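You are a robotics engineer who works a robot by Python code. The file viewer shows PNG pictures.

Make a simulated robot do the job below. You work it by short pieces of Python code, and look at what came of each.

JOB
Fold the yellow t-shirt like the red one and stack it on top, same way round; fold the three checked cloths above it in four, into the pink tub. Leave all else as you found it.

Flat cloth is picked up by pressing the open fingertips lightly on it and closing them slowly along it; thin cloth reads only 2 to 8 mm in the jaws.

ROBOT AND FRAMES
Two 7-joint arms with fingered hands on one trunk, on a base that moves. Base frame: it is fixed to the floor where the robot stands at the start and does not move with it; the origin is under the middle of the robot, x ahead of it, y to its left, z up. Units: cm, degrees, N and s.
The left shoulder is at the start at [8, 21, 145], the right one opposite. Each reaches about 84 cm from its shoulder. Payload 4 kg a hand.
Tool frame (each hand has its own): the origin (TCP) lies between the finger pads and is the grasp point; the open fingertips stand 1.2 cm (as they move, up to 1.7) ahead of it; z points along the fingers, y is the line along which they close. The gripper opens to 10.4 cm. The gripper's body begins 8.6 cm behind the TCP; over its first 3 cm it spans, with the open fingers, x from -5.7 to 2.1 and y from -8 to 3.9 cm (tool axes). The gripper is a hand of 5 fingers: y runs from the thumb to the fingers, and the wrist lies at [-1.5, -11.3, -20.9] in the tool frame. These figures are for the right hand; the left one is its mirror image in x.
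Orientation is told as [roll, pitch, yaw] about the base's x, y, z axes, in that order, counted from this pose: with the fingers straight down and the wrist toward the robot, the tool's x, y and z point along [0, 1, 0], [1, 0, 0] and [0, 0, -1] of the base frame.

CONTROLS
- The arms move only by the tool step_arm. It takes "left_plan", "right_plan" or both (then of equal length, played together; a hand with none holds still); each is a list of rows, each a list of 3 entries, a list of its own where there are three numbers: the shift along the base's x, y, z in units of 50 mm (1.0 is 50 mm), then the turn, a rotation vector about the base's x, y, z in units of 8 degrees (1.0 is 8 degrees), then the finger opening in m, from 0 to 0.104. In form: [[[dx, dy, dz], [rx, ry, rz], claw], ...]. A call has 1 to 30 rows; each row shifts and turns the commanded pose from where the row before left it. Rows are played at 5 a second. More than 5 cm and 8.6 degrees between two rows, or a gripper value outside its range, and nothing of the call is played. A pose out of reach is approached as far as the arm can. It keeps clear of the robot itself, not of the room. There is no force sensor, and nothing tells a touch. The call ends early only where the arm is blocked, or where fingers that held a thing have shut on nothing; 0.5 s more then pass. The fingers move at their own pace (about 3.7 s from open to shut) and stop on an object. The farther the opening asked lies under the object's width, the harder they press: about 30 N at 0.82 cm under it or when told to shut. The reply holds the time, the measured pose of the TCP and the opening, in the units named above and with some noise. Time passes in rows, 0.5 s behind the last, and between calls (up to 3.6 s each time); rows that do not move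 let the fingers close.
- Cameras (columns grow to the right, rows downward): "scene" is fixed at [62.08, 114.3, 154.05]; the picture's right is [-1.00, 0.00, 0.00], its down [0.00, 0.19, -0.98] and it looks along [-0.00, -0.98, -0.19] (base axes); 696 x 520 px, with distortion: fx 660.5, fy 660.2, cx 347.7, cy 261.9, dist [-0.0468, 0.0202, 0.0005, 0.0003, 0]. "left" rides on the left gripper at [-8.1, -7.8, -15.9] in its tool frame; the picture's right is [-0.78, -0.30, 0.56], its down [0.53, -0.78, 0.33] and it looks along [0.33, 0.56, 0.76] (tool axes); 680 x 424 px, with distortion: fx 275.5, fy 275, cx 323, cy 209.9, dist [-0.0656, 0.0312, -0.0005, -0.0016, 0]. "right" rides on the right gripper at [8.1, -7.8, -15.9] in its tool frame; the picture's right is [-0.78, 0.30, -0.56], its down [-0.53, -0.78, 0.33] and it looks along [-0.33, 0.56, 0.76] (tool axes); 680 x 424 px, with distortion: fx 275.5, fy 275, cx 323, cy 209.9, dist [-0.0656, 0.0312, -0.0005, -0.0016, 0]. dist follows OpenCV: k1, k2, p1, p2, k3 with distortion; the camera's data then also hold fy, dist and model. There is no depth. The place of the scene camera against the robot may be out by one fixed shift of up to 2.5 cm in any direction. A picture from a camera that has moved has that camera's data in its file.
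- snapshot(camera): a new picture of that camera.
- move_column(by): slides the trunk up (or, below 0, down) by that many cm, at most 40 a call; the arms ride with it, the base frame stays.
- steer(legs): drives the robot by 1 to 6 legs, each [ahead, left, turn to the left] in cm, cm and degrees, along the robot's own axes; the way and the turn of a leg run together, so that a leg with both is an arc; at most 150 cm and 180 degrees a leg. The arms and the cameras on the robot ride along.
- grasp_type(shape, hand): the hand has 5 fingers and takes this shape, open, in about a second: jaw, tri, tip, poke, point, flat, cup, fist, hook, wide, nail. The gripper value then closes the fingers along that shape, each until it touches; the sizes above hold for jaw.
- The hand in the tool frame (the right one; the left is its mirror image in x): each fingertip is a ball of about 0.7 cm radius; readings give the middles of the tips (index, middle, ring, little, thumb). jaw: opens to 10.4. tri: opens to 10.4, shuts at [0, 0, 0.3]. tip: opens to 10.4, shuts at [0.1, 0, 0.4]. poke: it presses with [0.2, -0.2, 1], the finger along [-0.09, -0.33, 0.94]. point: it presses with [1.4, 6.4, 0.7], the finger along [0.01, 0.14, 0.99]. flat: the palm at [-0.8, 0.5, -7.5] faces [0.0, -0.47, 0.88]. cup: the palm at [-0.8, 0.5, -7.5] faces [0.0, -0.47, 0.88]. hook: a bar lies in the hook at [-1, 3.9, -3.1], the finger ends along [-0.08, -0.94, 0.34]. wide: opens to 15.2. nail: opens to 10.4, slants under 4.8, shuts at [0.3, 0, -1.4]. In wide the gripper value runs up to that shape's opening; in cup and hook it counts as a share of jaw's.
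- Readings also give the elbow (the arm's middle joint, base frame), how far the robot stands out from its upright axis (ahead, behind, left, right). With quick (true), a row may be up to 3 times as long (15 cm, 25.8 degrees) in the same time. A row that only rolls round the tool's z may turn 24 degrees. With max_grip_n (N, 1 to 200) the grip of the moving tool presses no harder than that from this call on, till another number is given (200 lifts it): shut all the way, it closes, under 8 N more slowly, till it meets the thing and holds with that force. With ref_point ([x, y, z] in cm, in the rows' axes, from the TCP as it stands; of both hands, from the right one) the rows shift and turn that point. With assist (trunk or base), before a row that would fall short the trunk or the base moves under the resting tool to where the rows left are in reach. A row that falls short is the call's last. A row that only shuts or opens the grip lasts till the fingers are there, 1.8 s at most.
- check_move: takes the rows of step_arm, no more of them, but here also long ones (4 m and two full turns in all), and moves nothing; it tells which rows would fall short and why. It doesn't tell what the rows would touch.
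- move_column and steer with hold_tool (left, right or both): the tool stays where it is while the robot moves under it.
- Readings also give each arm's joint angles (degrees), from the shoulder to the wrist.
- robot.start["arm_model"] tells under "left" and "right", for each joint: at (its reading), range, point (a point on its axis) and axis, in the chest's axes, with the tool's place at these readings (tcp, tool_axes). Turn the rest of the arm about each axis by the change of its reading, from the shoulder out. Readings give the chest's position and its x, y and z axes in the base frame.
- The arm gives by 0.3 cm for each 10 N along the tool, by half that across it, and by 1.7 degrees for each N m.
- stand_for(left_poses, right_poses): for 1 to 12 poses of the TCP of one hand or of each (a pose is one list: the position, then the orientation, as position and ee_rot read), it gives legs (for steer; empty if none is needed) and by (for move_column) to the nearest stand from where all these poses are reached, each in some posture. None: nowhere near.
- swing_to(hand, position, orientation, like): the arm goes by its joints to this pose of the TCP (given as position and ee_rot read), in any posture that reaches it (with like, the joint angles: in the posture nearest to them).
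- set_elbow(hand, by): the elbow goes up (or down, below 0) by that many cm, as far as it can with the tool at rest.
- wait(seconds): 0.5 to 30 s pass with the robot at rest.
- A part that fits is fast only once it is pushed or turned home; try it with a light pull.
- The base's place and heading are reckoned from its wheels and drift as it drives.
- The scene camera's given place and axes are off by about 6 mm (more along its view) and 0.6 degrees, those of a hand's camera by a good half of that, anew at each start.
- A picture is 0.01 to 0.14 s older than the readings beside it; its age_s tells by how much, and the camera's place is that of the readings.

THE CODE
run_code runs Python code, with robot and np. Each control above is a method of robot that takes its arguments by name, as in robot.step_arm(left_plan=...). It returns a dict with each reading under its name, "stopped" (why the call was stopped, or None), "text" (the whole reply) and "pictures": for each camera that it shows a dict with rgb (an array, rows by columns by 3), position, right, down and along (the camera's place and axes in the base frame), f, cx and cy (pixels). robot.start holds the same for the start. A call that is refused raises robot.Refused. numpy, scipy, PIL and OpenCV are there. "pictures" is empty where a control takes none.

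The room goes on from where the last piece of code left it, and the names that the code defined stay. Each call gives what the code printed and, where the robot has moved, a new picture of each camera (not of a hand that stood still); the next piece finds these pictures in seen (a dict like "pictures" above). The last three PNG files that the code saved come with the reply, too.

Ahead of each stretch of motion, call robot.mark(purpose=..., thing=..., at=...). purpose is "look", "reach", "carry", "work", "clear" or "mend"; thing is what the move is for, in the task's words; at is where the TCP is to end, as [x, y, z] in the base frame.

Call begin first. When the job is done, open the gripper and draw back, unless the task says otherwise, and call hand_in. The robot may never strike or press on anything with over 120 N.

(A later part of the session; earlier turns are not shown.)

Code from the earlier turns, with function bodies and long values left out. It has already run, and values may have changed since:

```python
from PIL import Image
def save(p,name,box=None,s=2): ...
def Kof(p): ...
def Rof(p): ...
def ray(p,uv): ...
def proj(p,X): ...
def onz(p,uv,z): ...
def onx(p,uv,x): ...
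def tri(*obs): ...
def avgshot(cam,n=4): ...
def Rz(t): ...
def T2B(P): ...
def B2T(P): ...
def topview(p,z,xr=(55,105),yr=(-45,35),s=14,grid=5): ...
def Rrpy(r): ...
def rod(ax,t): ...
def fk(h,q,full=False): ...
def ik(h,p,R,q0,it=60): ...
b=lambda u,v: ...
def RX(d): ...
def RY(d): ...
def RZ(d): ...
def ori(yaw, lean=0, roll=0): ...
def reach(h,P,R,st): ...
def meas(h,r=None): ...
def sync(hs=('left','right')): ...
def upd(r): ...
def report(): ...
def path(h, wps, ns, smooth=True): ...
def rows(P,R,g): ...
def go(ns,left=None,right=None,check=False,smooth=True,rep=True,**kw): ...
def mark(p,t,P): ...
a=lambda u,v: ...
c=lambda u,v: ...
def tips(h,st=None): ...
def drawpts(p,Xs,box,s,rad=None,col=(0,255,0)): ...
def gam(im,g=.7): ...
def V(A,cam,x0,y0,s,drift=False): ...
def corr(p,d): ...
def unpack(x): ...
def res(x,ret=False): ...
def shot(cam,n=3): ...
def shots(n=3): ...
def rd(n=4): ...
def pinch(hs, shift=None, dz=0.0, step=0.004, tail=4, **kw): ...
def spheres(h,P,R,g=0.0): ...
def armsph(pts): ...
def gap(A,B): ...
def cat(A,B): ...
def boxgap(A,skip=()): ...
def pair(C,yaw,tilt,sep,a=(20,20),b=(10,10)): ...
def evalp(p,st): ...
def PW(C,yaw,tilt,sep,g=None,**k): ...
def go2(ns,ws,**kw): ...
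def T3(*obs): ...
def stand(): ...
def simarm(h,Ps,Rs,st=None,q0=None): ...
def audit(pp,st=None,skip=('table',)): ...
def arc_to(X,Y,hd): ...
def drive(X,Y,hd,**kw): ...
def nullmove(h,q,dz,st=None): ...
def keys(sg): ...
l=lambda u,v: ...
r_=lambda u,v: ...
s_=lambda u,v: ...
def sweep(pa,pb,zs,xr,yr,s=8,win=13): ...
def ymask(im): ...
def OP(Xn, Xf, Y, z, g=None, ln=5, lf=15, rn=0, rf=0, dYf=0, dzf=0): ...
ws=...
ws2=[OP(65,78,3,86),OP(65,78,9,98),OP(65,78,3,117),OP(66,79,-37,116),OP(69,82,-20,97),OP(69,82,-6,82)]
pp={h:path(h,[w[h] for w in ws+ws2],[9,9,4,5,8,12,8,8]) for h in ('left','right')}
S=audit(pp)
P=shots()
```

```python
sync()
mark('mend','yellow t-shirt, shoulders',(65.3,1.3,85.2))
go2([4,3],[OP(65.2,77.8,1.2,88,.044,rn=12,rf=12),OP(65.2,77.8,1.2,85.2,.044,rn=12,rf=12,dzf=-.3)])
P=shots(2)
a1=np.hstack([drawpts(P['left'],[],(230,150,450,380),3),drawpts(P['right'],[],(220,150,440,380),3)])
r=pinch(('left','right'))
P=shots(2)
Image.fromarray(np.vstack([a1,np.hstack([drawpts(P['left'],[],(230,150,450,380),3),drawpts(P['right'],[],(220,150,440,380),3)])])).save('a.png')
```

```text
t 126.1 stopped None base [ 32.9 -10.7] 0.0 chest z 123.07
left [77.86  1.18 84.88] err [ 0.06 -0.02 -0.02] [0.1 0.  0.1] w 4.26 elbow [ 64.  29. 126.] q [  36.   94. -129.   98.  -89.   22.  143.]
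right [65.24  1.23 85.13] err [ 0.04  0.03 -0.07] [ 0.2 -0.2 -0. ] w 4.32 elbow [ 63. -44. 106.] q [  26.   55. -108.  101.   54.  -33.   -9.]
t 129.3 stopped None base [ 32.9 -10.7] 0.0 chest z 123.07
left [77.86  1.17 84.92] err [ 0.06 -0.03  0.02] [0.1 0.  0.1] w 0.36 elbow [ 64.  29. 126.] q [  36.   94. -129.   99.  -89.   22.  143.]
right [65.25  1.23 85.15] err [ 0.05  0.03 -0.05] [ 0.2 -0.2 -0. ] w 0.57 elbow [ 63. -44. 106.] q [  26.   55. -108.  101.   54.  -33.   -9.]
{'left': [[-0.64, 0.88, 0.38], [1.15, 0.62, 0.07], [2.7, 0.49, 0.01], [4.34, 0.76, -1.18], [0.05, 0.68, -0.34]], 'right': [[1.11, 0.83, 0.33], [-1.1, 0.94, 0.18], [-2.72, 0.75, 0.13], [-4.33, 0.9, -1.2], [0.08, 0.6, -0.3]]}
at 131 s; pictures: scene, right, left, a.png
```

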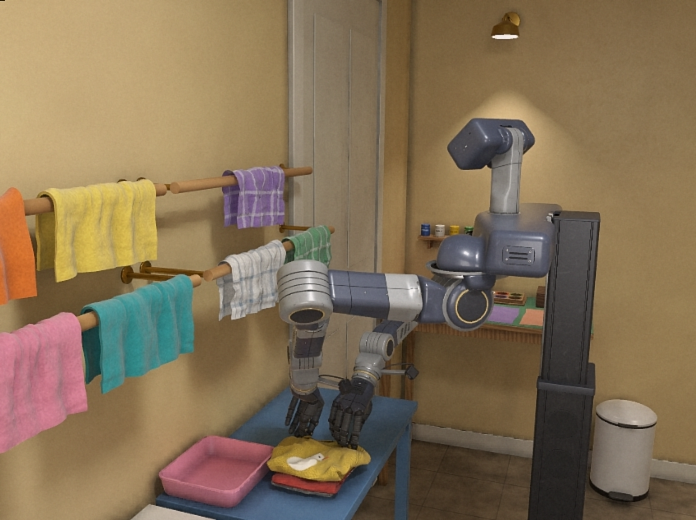

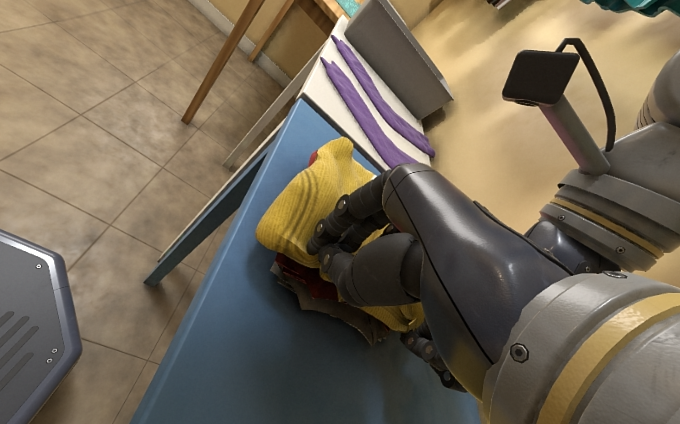

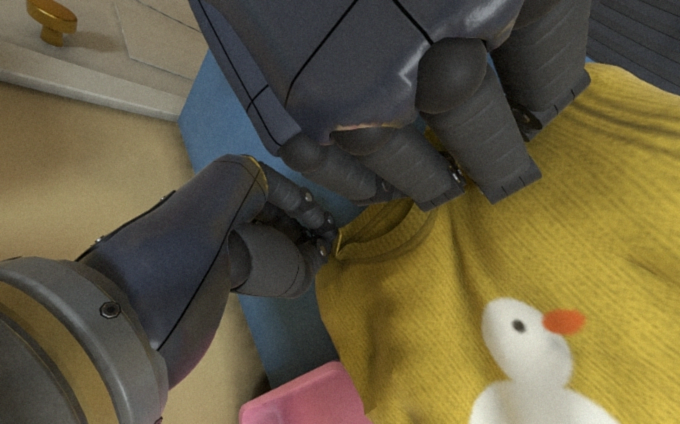

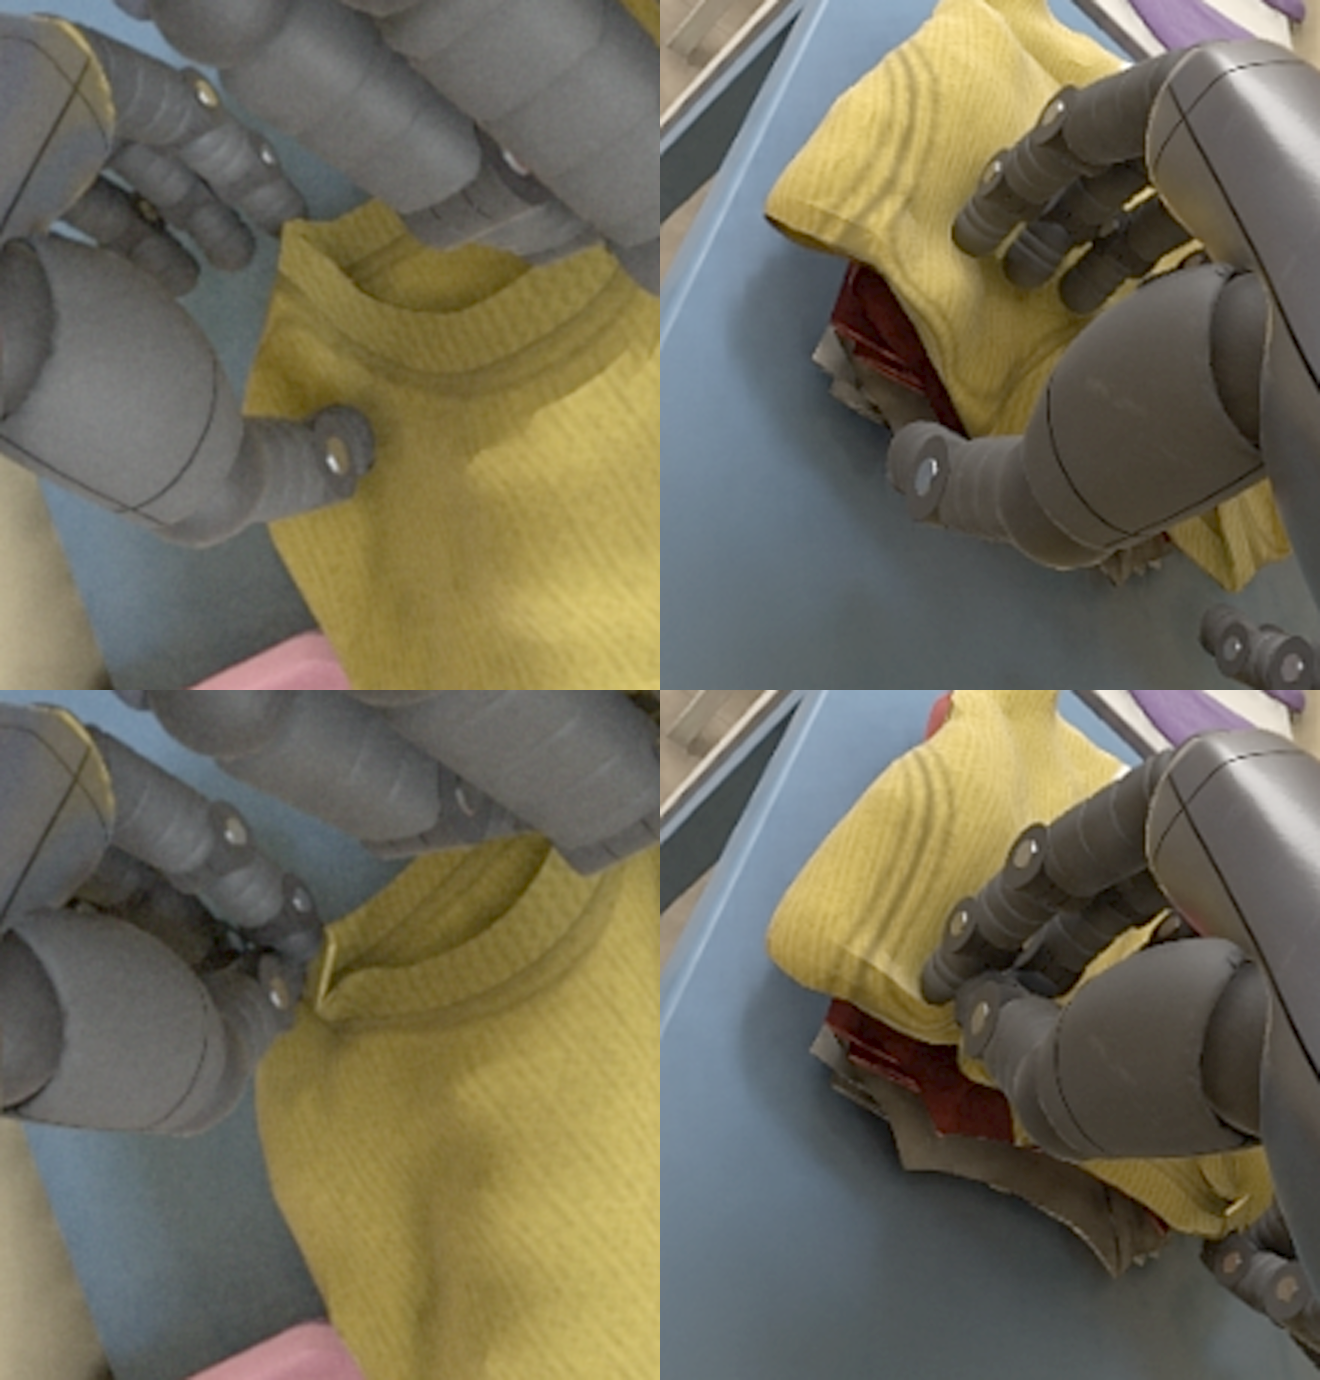

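```python
go2([4],[OP(65.2,77.8,2.5,90.5,0.,rn=8,rf=8)])
P=shots(2)
save(gam(P['scene']['rgb']),'a.png',(230,380,400,520),6)
```

```text
t 132.1 stopped None base [ 32.9 -10.7] 0.0 chest z 122.99
left [77.88  2.5  90.49] err [ 0.08 -0.   -0.01] [ 0.2 -0.2 -0. ] w 0.1 elbow [ 60.  33. 128.] q [  46.   98. -120.  103.  -76.   28.  129.]
right [65.24  2.6  90.45] err [ 0.04  0.1  -0.05] [ 0.2 -0.1 -0. ] w 0.23 elbow [ 66. -42. 109.] q [ 18.  61. -99. 104.  56. -44.  -1.]
at 132 s; pictures: scene, right, left, a.png
```

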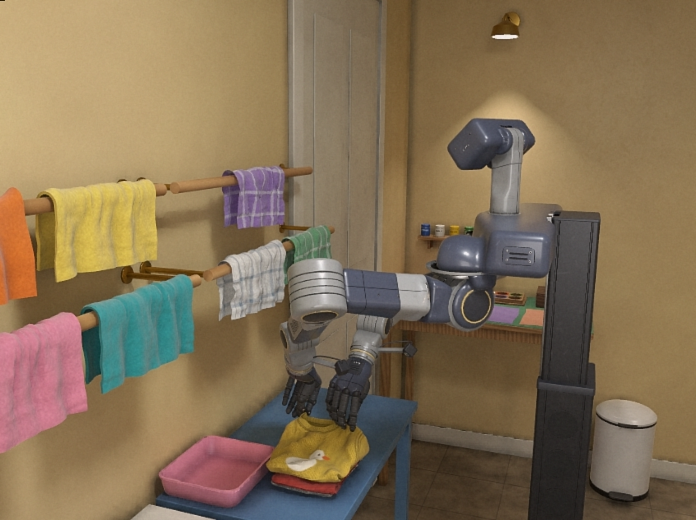

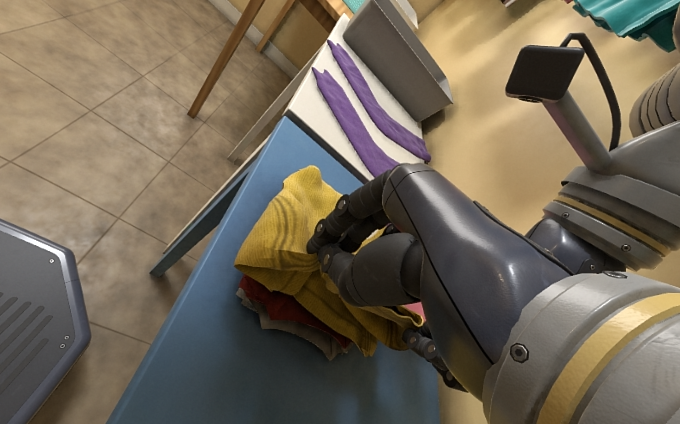

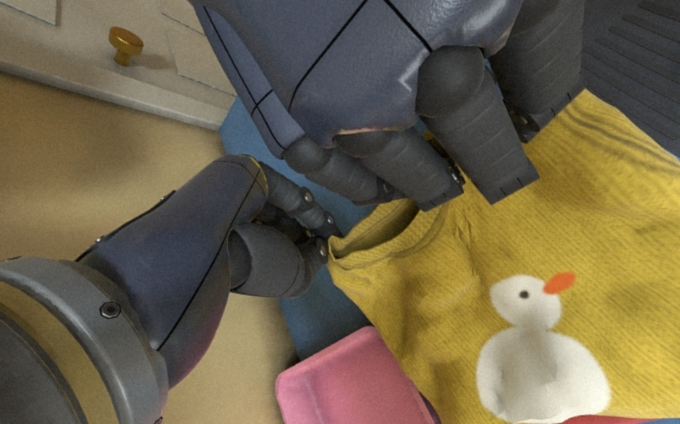

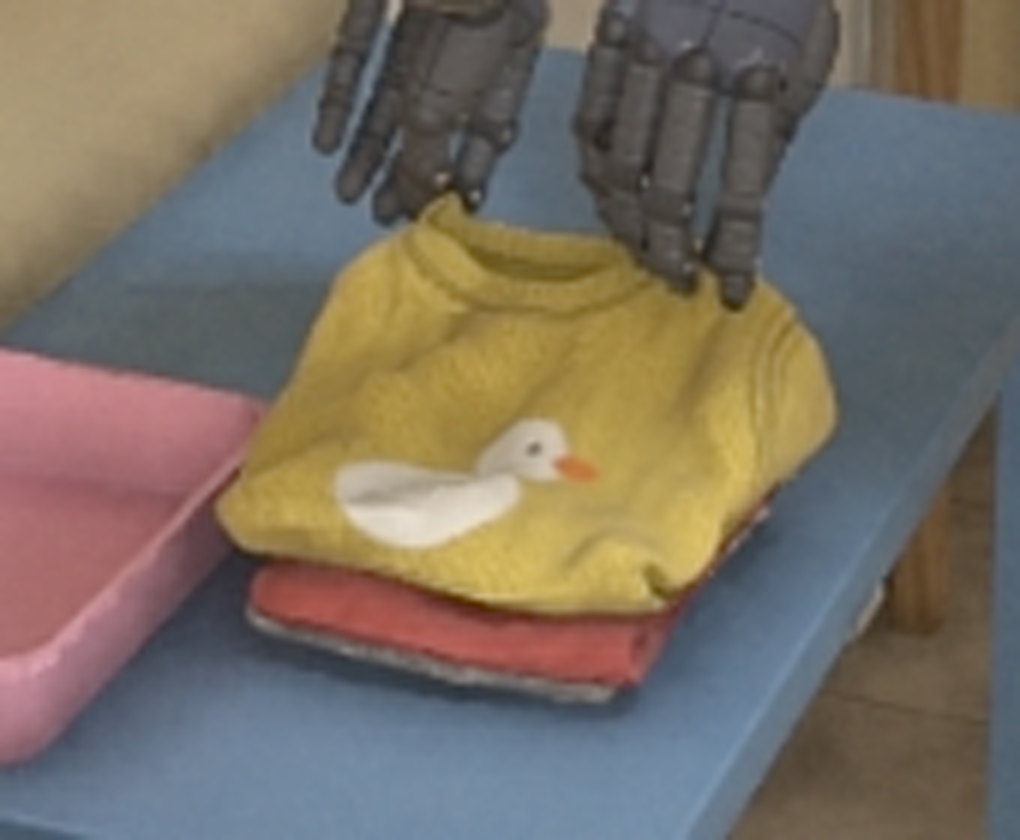

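```python
wsA=[OP(64.8,77.4,9,99,0.,lf=20),OP(64,76.6,8,109,0.,ln=8,lf=25),OP(64,76.6,3.5,118.5,0.,ln=10,lf=28)]
wsB=[OP(64.5,77.1,-18,118.5,0.,ln=10,lf=30),OP(68,80.6,-37,115.5,0.,ln=10,lf=32)]
wsC=[OP(68.3,80.9,-36,112.5,0.,ln=10,lf=32),OP(68.5,81.1,-24,101,0.,ln=10,lf=30),OP(69,81.6,-12,88.5,0.,lf=20),OP(69,81.6,-6,82.4,0.)]
pp={h:path(h,[w[h] for w in wsA+wsB+wsC],[5,5,5,8,8,2,7,7,4]) for h in ('left','right')};S=audit(pp)
print([(i,float(boxgap(s[3],('table',))[0])) for i,s in enumerate(S['left']) if boxgap(s[3],('table',))[0]<1.5])
print([s[0].round().tolist() for s in S['left'][::6]]);print([s[0].round().tolist() for s in S['right'][::6]])
go2([5,5,5,7,7],wsA+wsB,check=True);
```

```text
left ik err 0.00 margin 2 box (np.float64(2.1), 'green') arm-table (np.float64(6.0), 'white') q [  38.   36.  -71.   83. -120.   65.  113.]
right ik err 0.00 margin 15 box (np.float64(6.0), 'green') arm-table (np.float64(6.0), 'green') q [ 33.  47. -99.  97.  59. -52. -29.]
arms gap 0.9
[]
[[47.0, 95.0, -118.0, 102.0, -77.0, 31.0, 128.0], [72.0, 92.0, -96.0, 108.0, -65.0, 48.0, 108.0], [73.0, 101.0, -74.0, 111.0, -59.0, 59.0, 120.0], [55.0, 108.0, -68.0, 111.0, -69.0, 58.0, 143.0], [16.0, 106.0, -73.0, 98.0, -95.0, 64.0, 169.0], [-18.0, 92.0, -68.0, 67.0, -119.0, 70.0, 164.0], [-11.0, 73.0, -60.0, 80.0, -134.0, 71.0, 159.0], [9.0, 50.0, -61.0, 94.0, -137.0, 70.0, 145.0], [30.0, 38.0, -68.0, 89.0, -126.0, 66.0, 123.0]]
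[[18.0, 61.0, -98.0, 104.0, 57.0, -44.0, -2.0], [-5.0, 77.0, -80.0, 95.0, 67.0, -65.0, 7.0], [-5.0, 92.0, -67.0, 98.0, 80.0, -78.0, 10.0], [12.0, 95.0, -55.0, 109.0, 92.0, -86.0, 6.0], [49.0, 87.0, -44.0, 119.0, 114.0, -93.0, -16.0], [77.0, 83.0, -51.0, 107.0, 123.0, -100.0, -52.0], [78.0, 77.0, -68.0, 116.0, 112.0, -85.0, -53.0], [62.0, 68.0, -89.0, 120.0, 86.0, -67.0, -39.0], [42.0, 54.0, -99.0, 105.0, 66.0, -56.0, -30.0]]
left_plan rows 29 max step 3.6 cm 1.9 deg
right_plan rows 29 max step 3.6 cm 1.6 deg
every row is in reach
left fingertips at the last pose, as now bent (base frame): [[62.2, -63.1, 114.6], [63.9, -63.0, 115.8], [65.1, -63.4, 116.9], [65.8, -63.7, 118.7], [62.7, -63.0, 115.7]]
right fingertips at the last pose, as now bent (base frame): [[50.9, -56.9, 114.9], [52.7, -57.4, 115.3], [53.9, -58.5, 115.9], [55.2, -58.9, 117.4], [51.5, -57.3, 115.8]]
at 132 s; pictures: scene
```

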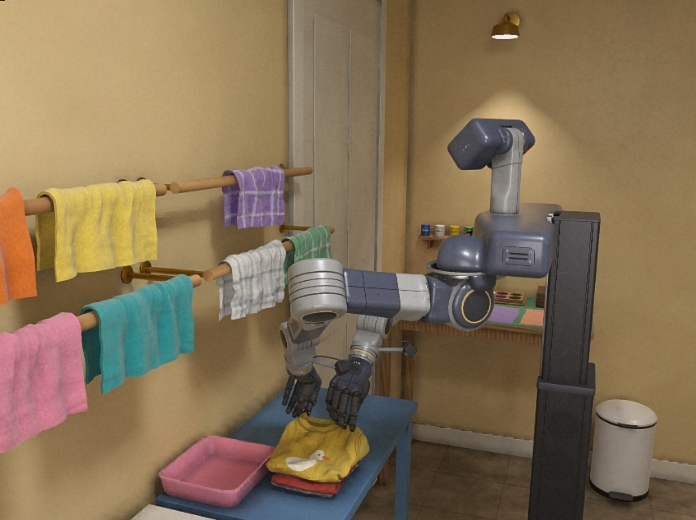

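```python
wsA=[OP(64.8,77.4,9,99,0.,ln=8,lf=20),OP(64,76.6,8,109,0.,ln=12,lf=25),OP(64,76.6,3.5,118.5,0.,ln=15,lf=28)]
mark('mend','yellow t-shirt, lift off the stack',(64,3.5,118.5))
go2([5,5,5],wsA)
P=shots(2)
save(gam(P['scene']['rgb']),'a.png',(220,260,420,520),4)
```

```text
t 136.2 stopped None base [ 32.9 -10.7] 0.0 chest z 123.11
left [ 76.64   3.56 118.42] err [ 0.04  0.06 -0.08] [0.2 0.  0.3] w 0.39 elbow [ 52.  38. 128.] q [ 66. 101. -63. 111. -64.  65. 132.]
right [ 64.01   3.55 118.48] err [ 0.01  0.05 -0.02] [-0.1 -0.1 -0.1] w 0.21 elbow [ 71. -33. 127.] q [ -1.  99. -61. 103.  83. -84.  11.]
at 138 s; pictures: scene, right, left, a.png
```

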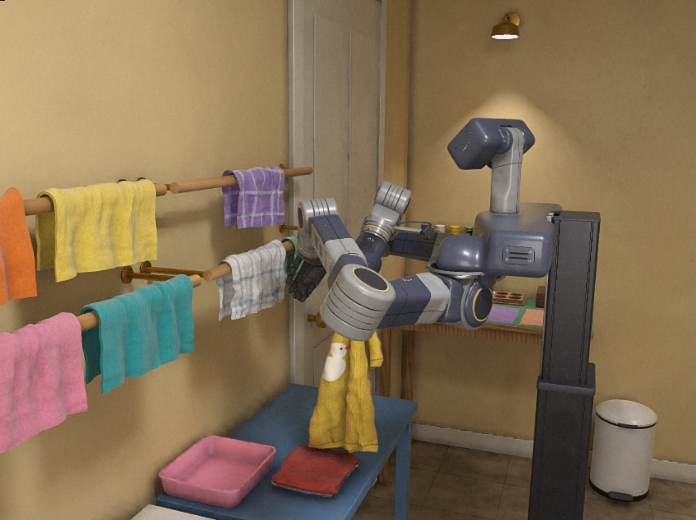

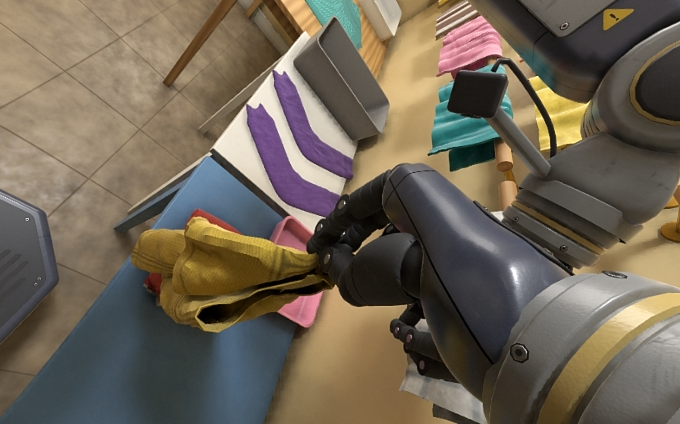

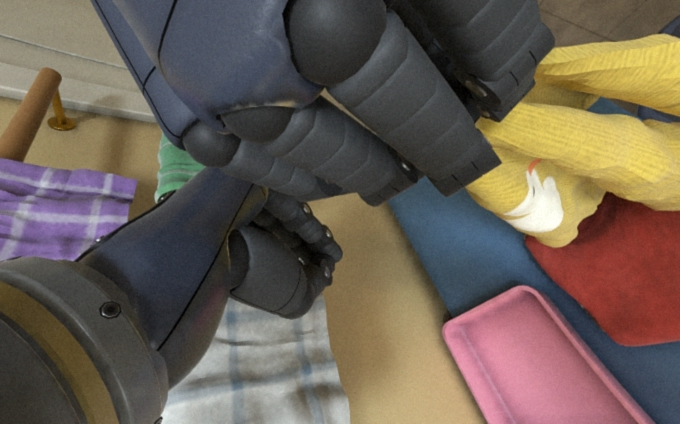

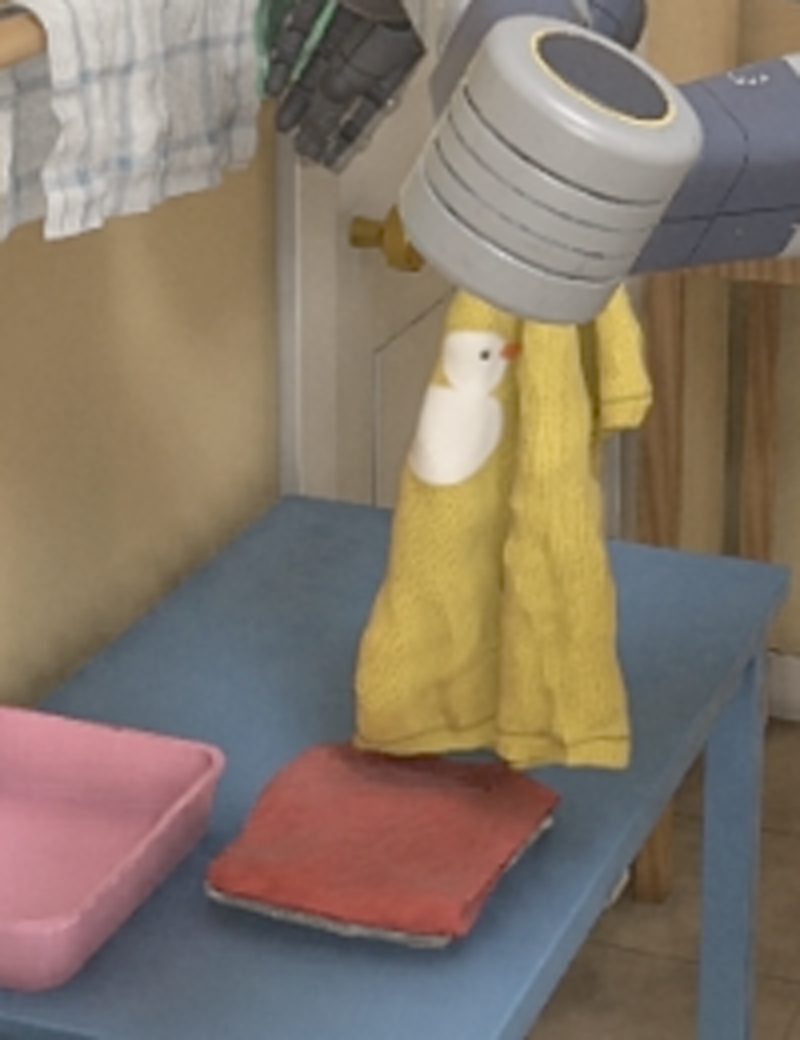

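```python
RW=[((64,2.5,120.5),ori(90,15)),((68,-18,120),ori(90,15)),((74,-36,118),ori(90,15))]
LW=[((76,7,118),ori(-90,25),.01),((74,12,108),ori(-90,15,-10),.04),((74,9,97),ori(-90,10,-20),.045)]
pp={h:path(h,w,[3,7,7]) for h,w in (('left',LW),('right',RW))};S=audit(pp)
mark('mend','yellow t-shirt, carry to the free table',(74,-36,118))
go([3,7,7],left=LW,right=RW)
P=shots(2)
save(gam(P['scene']['rgb']),'a.png',(240,240,420,440),5)
```

```text
left ik err 0.00 margin 24 box (np.float64(4.3), 'white') arm-table (np.float64(11.6), 'teal') q [ 80.  63. -88.  97. -64.  71.  98.]
right ik err 0.00 margin 18 box (np.float64(6.1), 'green') arm-table (np.float64(6.3), 'green') q [ 69.  86. -51.  98. 117. -97. -56.]
arms gap 1.9
t 142.4 stopped None base [ 32.9 -10.7] 0.0 chest z 123.01
left [74.    9.   97.01] err [0.   0.   0.01] [ 0.   0.2 -0.2] w 4.34 elbow [ 44.  37. 109.] q [ 80.  62. -88.  98. -64.  72.  98.]
right [ 74.05 -35.88 118.01] err [0.05 0.12 0.01] [-0.  -0.1 -0.1] w 0.21 elbow [ 51. -59. 118.] q [  67.   84.  -48.   98.  115. -100.  -54.]
at 146 s; pictures: scene, right, left, a.png
```

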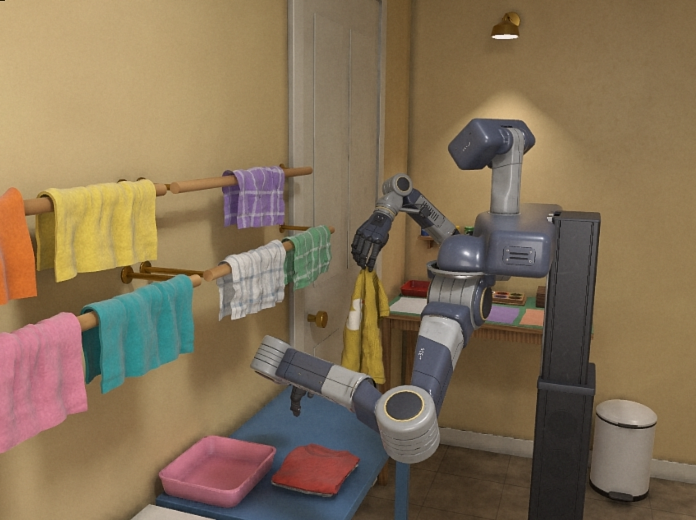

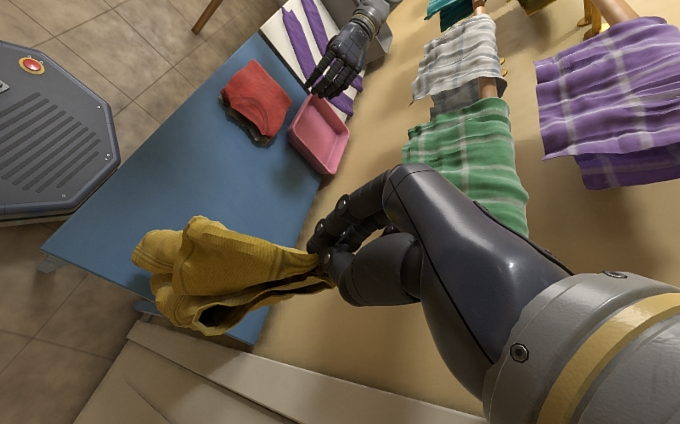

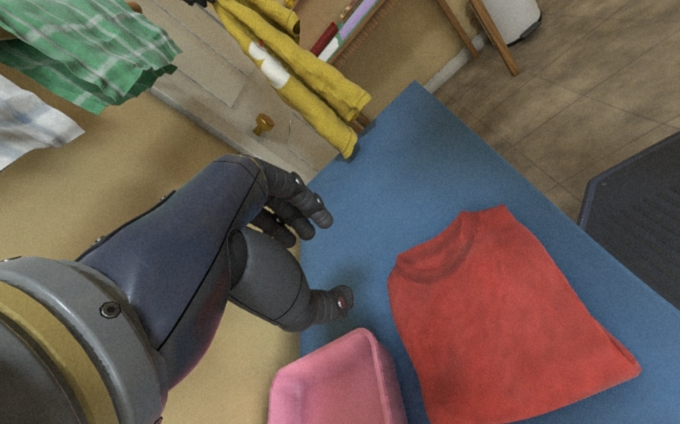

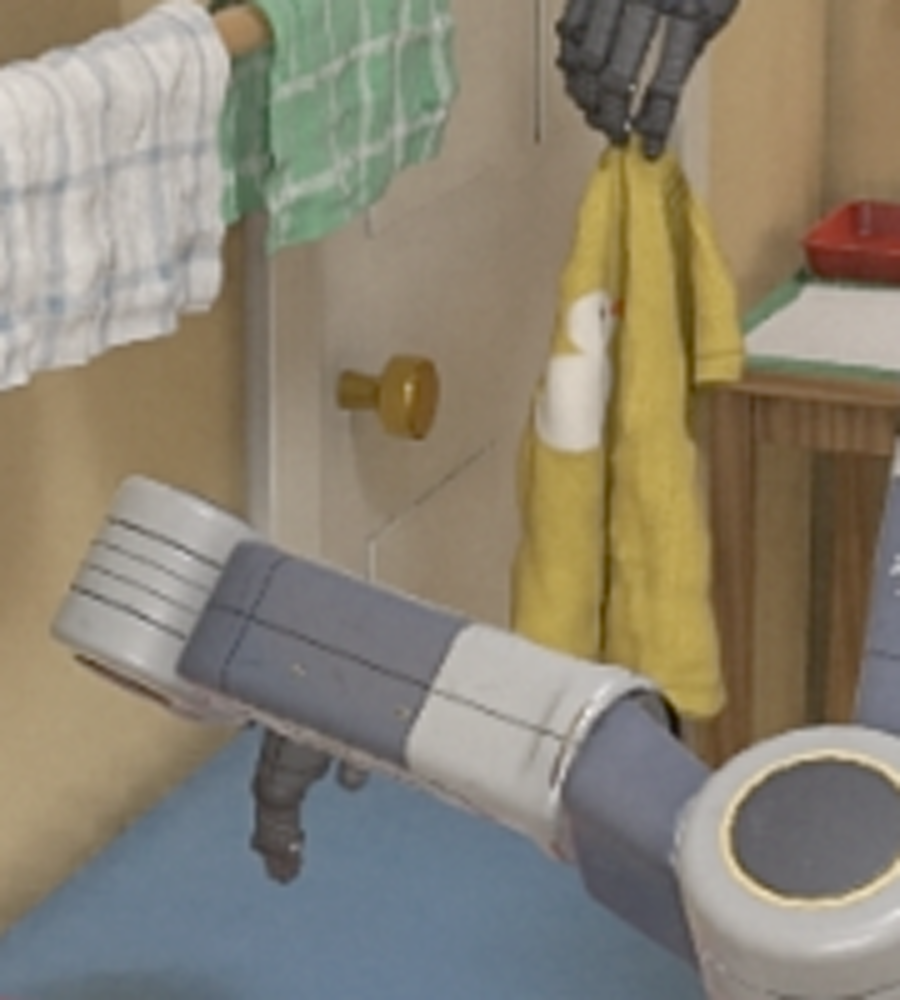

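```python
RW=[((74,-35,115.3),ori(90,15)),((73,-24.5,103.5),ori(90,12)),((71,-14,91.5),ori(90,8)),((69.5,-7.5,84),ori(90,5))]
LW=[((74,9,97),),((74,9,97),),((76,5,96),ori(-90,10,-12)),((79,-2,95),ori(-90,12,-5))]
pp={h:path(h,w,[2,7,7,5]) for h,w in (('left',LW),('right',RW))};S=audit(pp)
mark('mend','yellow t-shirt, lay face down',(69.5,-7.5,84))
go([2,7,7,5],left=LW,right=RW)
P=shots(2)
save(gam(P['scene']['rgb']),'a.png',(240,360,420,500),6)
Image.fromarray(np.hstack([topview(P[k],81,xr=(55,95),yr=(-42,2),s=14) for k in ('left','right')])).save('b.png')
```

```text
left ik err 0.00 margin 27 box (np.float64(2.6), 'white') arm-table (np.float64(5.4), 'white') q [ 52.  73. -93.  98. -82.  53. 124.]
right ik err 0.00 margin 17 box (np.float64(5.5), 'green') arm-table (np.float64(11.4), 'green') q [ 36.  50. -99.  99.  62. -54. -30.]
arms gap 5.3
t 151.3 stopped None base [ 32.9 -10.7] 0.0 chest z 123.08
left [78.98 -1.9  94.98] err [-0.02  0.1  -0.02] [-0.1  0.1 -0. ] w 4.34 elbow [ 57.  34. 113.] q [ 53.  71. -92.  99. -84.  54. 125.]
right [69.64 -7.45 83.95] err [ 0.14  0.05 -0.05] [ 0.3 -0.1 -0.1] w 0.21 elbow [ 56. -46. 101.] q [ 38.  43. -94. 100.  58. -60. -34.]
at 153 s; pictures: scene, right, left, a.png, b.png
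```

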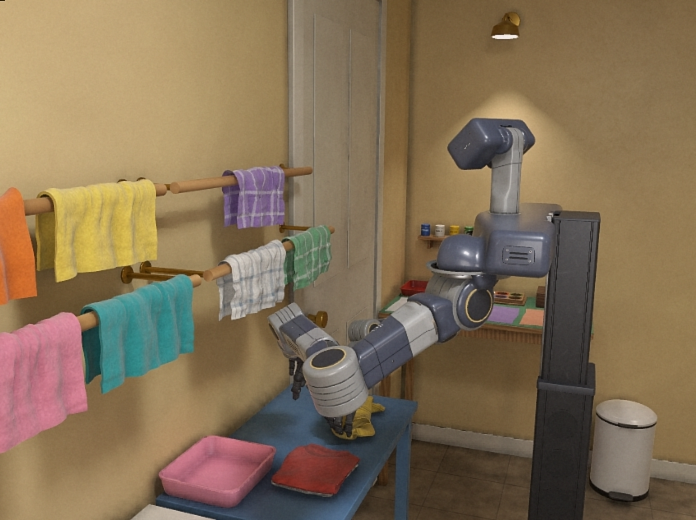

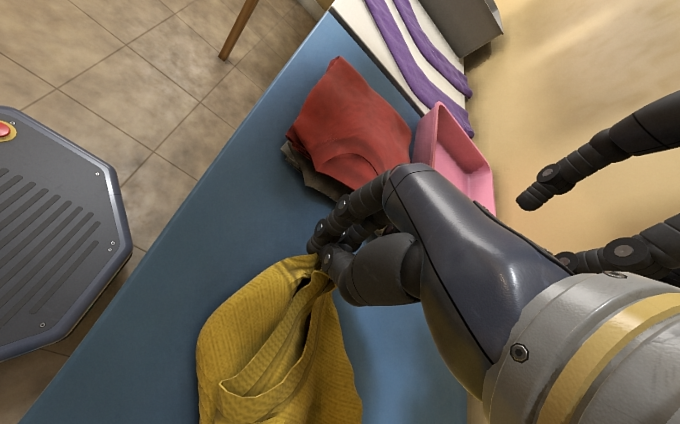

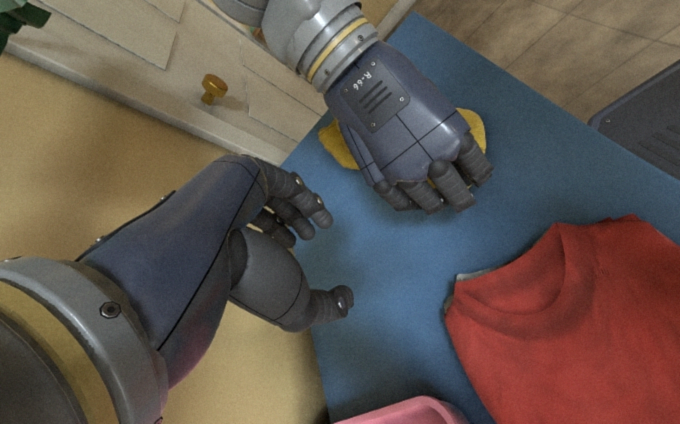

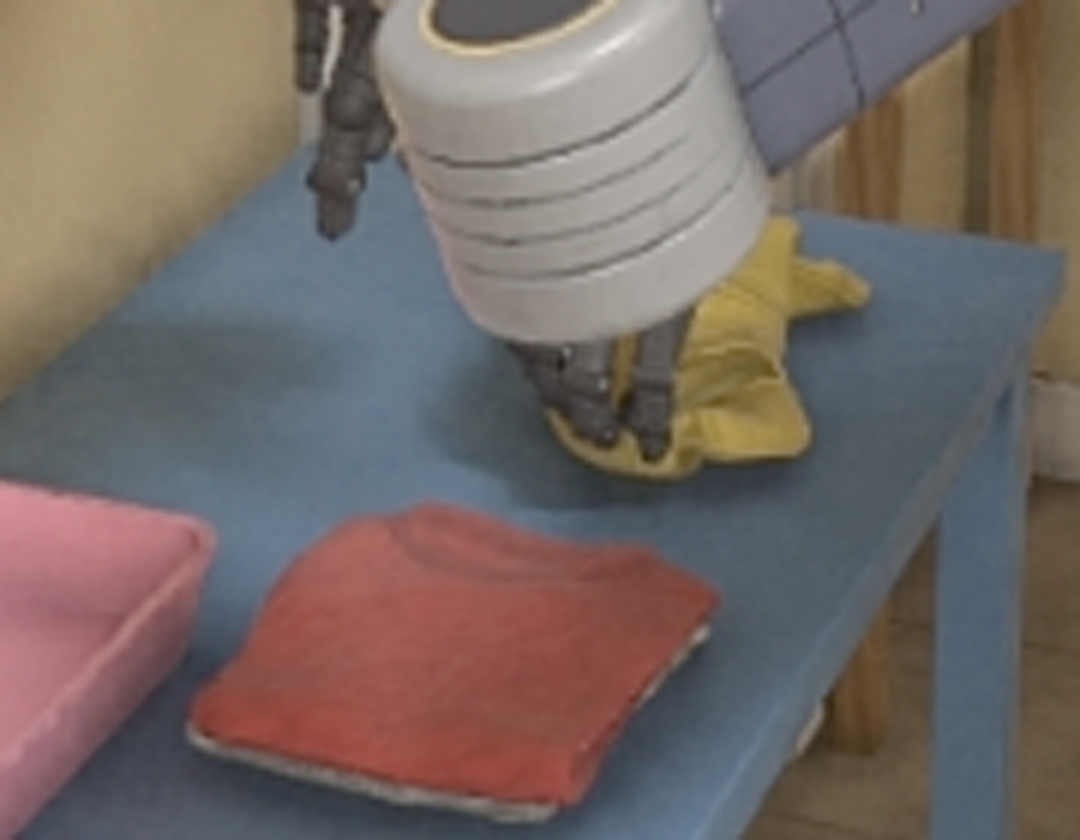

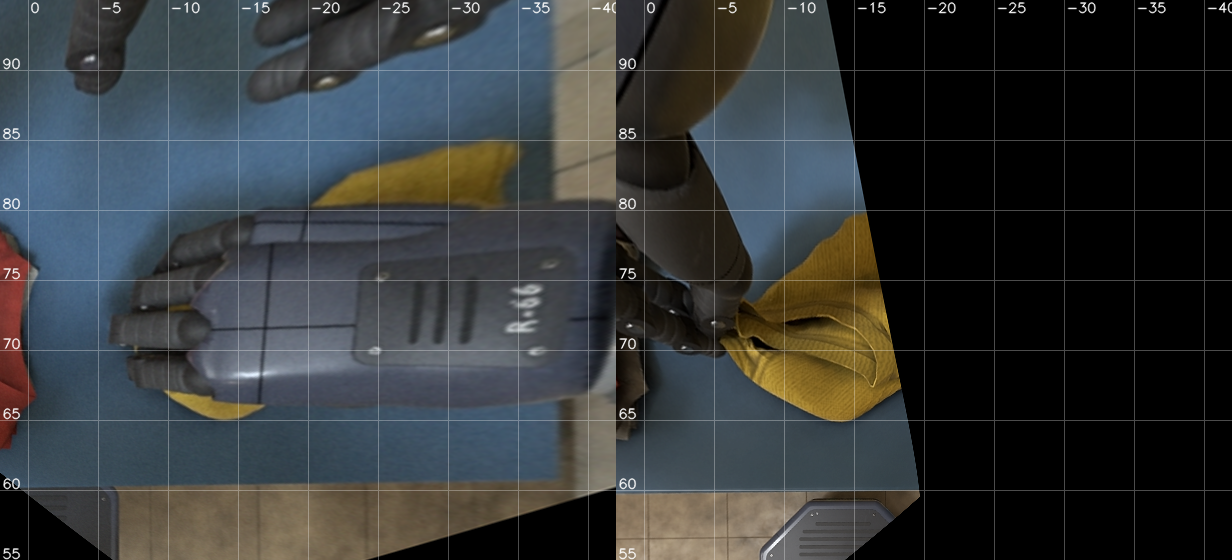

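```python
RW=[((69.3,-7,82.3),ori(90,5),0.),((69.3,-6.6,82.4),None,.015),((69.3,-5.6,83),None,.035),((68,-9,89),ori(85,5),.04),((65,-29,95),ori(55,0,0),.045)]
LW=[((79,-2,95),),((79,-2,95),),((79,-2,95),),((78,-2,95),),((73,-9,96),ori(-55,0,0))]
pp={h:path(h,w,[2,2,4,3,7]) for h,w in (('left',LW),('right',RW))};S=audit(pp)
mark('mend','yellow t-shirt, let go and look',(65,-29,95))
go([2,2,4,3,7],left=LW,right=RW)
P=shots(3);P8=P
Image.fromarray(np.hstack([topview(P[k],82,xr=(55,95),yr=(-42,2),s=16) for k in ('left','right')])).save('b.png')
```

```text
left ik err 0.51 margin 0 box (np.float64(2.6), 'white') arm-table (np.float64(5.5), 'white') q [  26.   31.  -55.  115. -142.   92.  172.]
right ik err 0.00 margin 12 box (np.float64(12.6), 'tub') arm-table (np.float64(14.3), 'table') q [ 95.  50. -96. 130.  70. -77. -24.]
arms gap 3.9
t 158.0 stopped None base [ 32.9 -10.6] 0.0 chest z 123.12
left [72.97 -9.06 96.02] err [-0.03 -0.06  0.02] [0.2 0.4 0.1] w 4.34 elbow [53. 17. 96.] q [  24.   30.  -52.  115. -144.   94.  173.]
right [ 65.03 -28.95  94.99] err [ 0.03  0.05 -0.01] [ 0.2 -0.3 -0.1] w 4.45 elbow [ 36. -55. 105.] q [ 96.  51. -97. 131.  70. -76. -23.]
at 158 s; pictures: scene, right, left, b.png
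```

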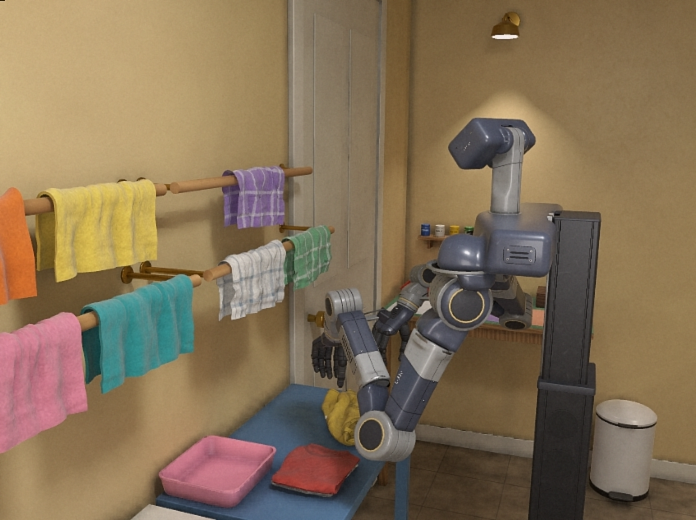

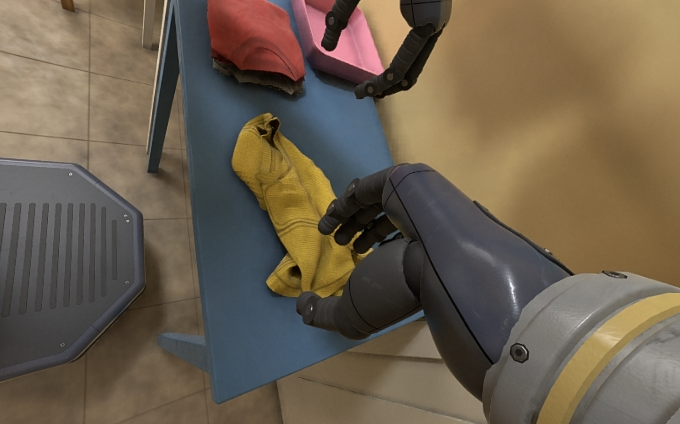

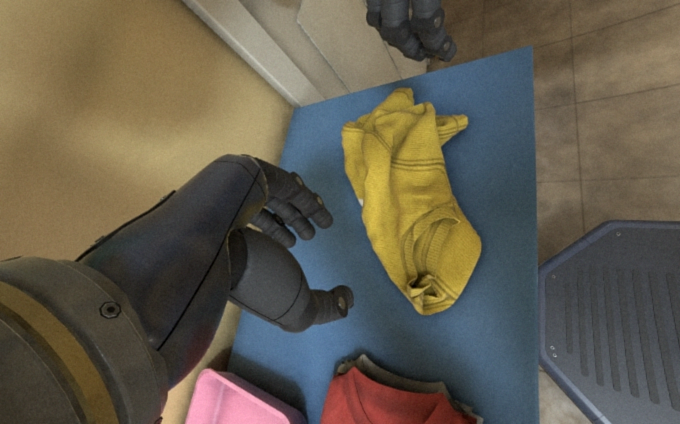

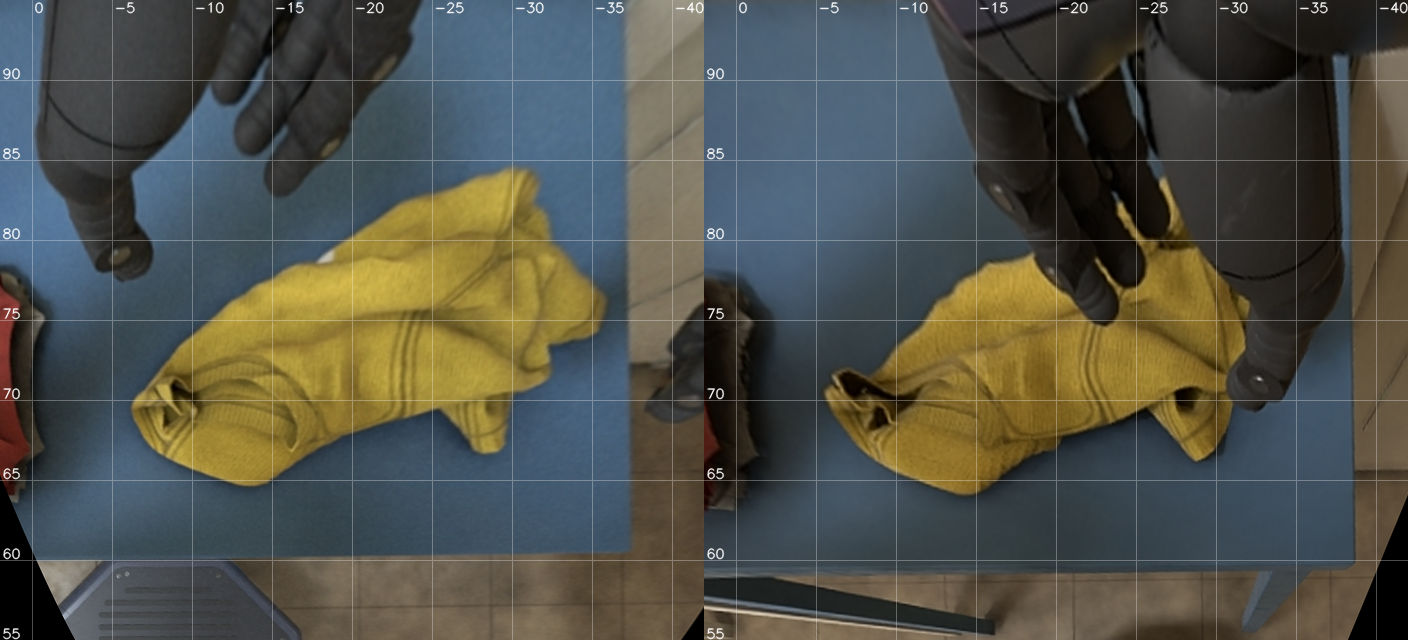

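```python
save(gam(P['left']['rgb']),'a.png',(330,75,500,325),5)
save(gam(P['right']['rgb']),'b.png',(215,100,385,310),6)
```

```text
at 158 s; pictures: a.png, b.png
```

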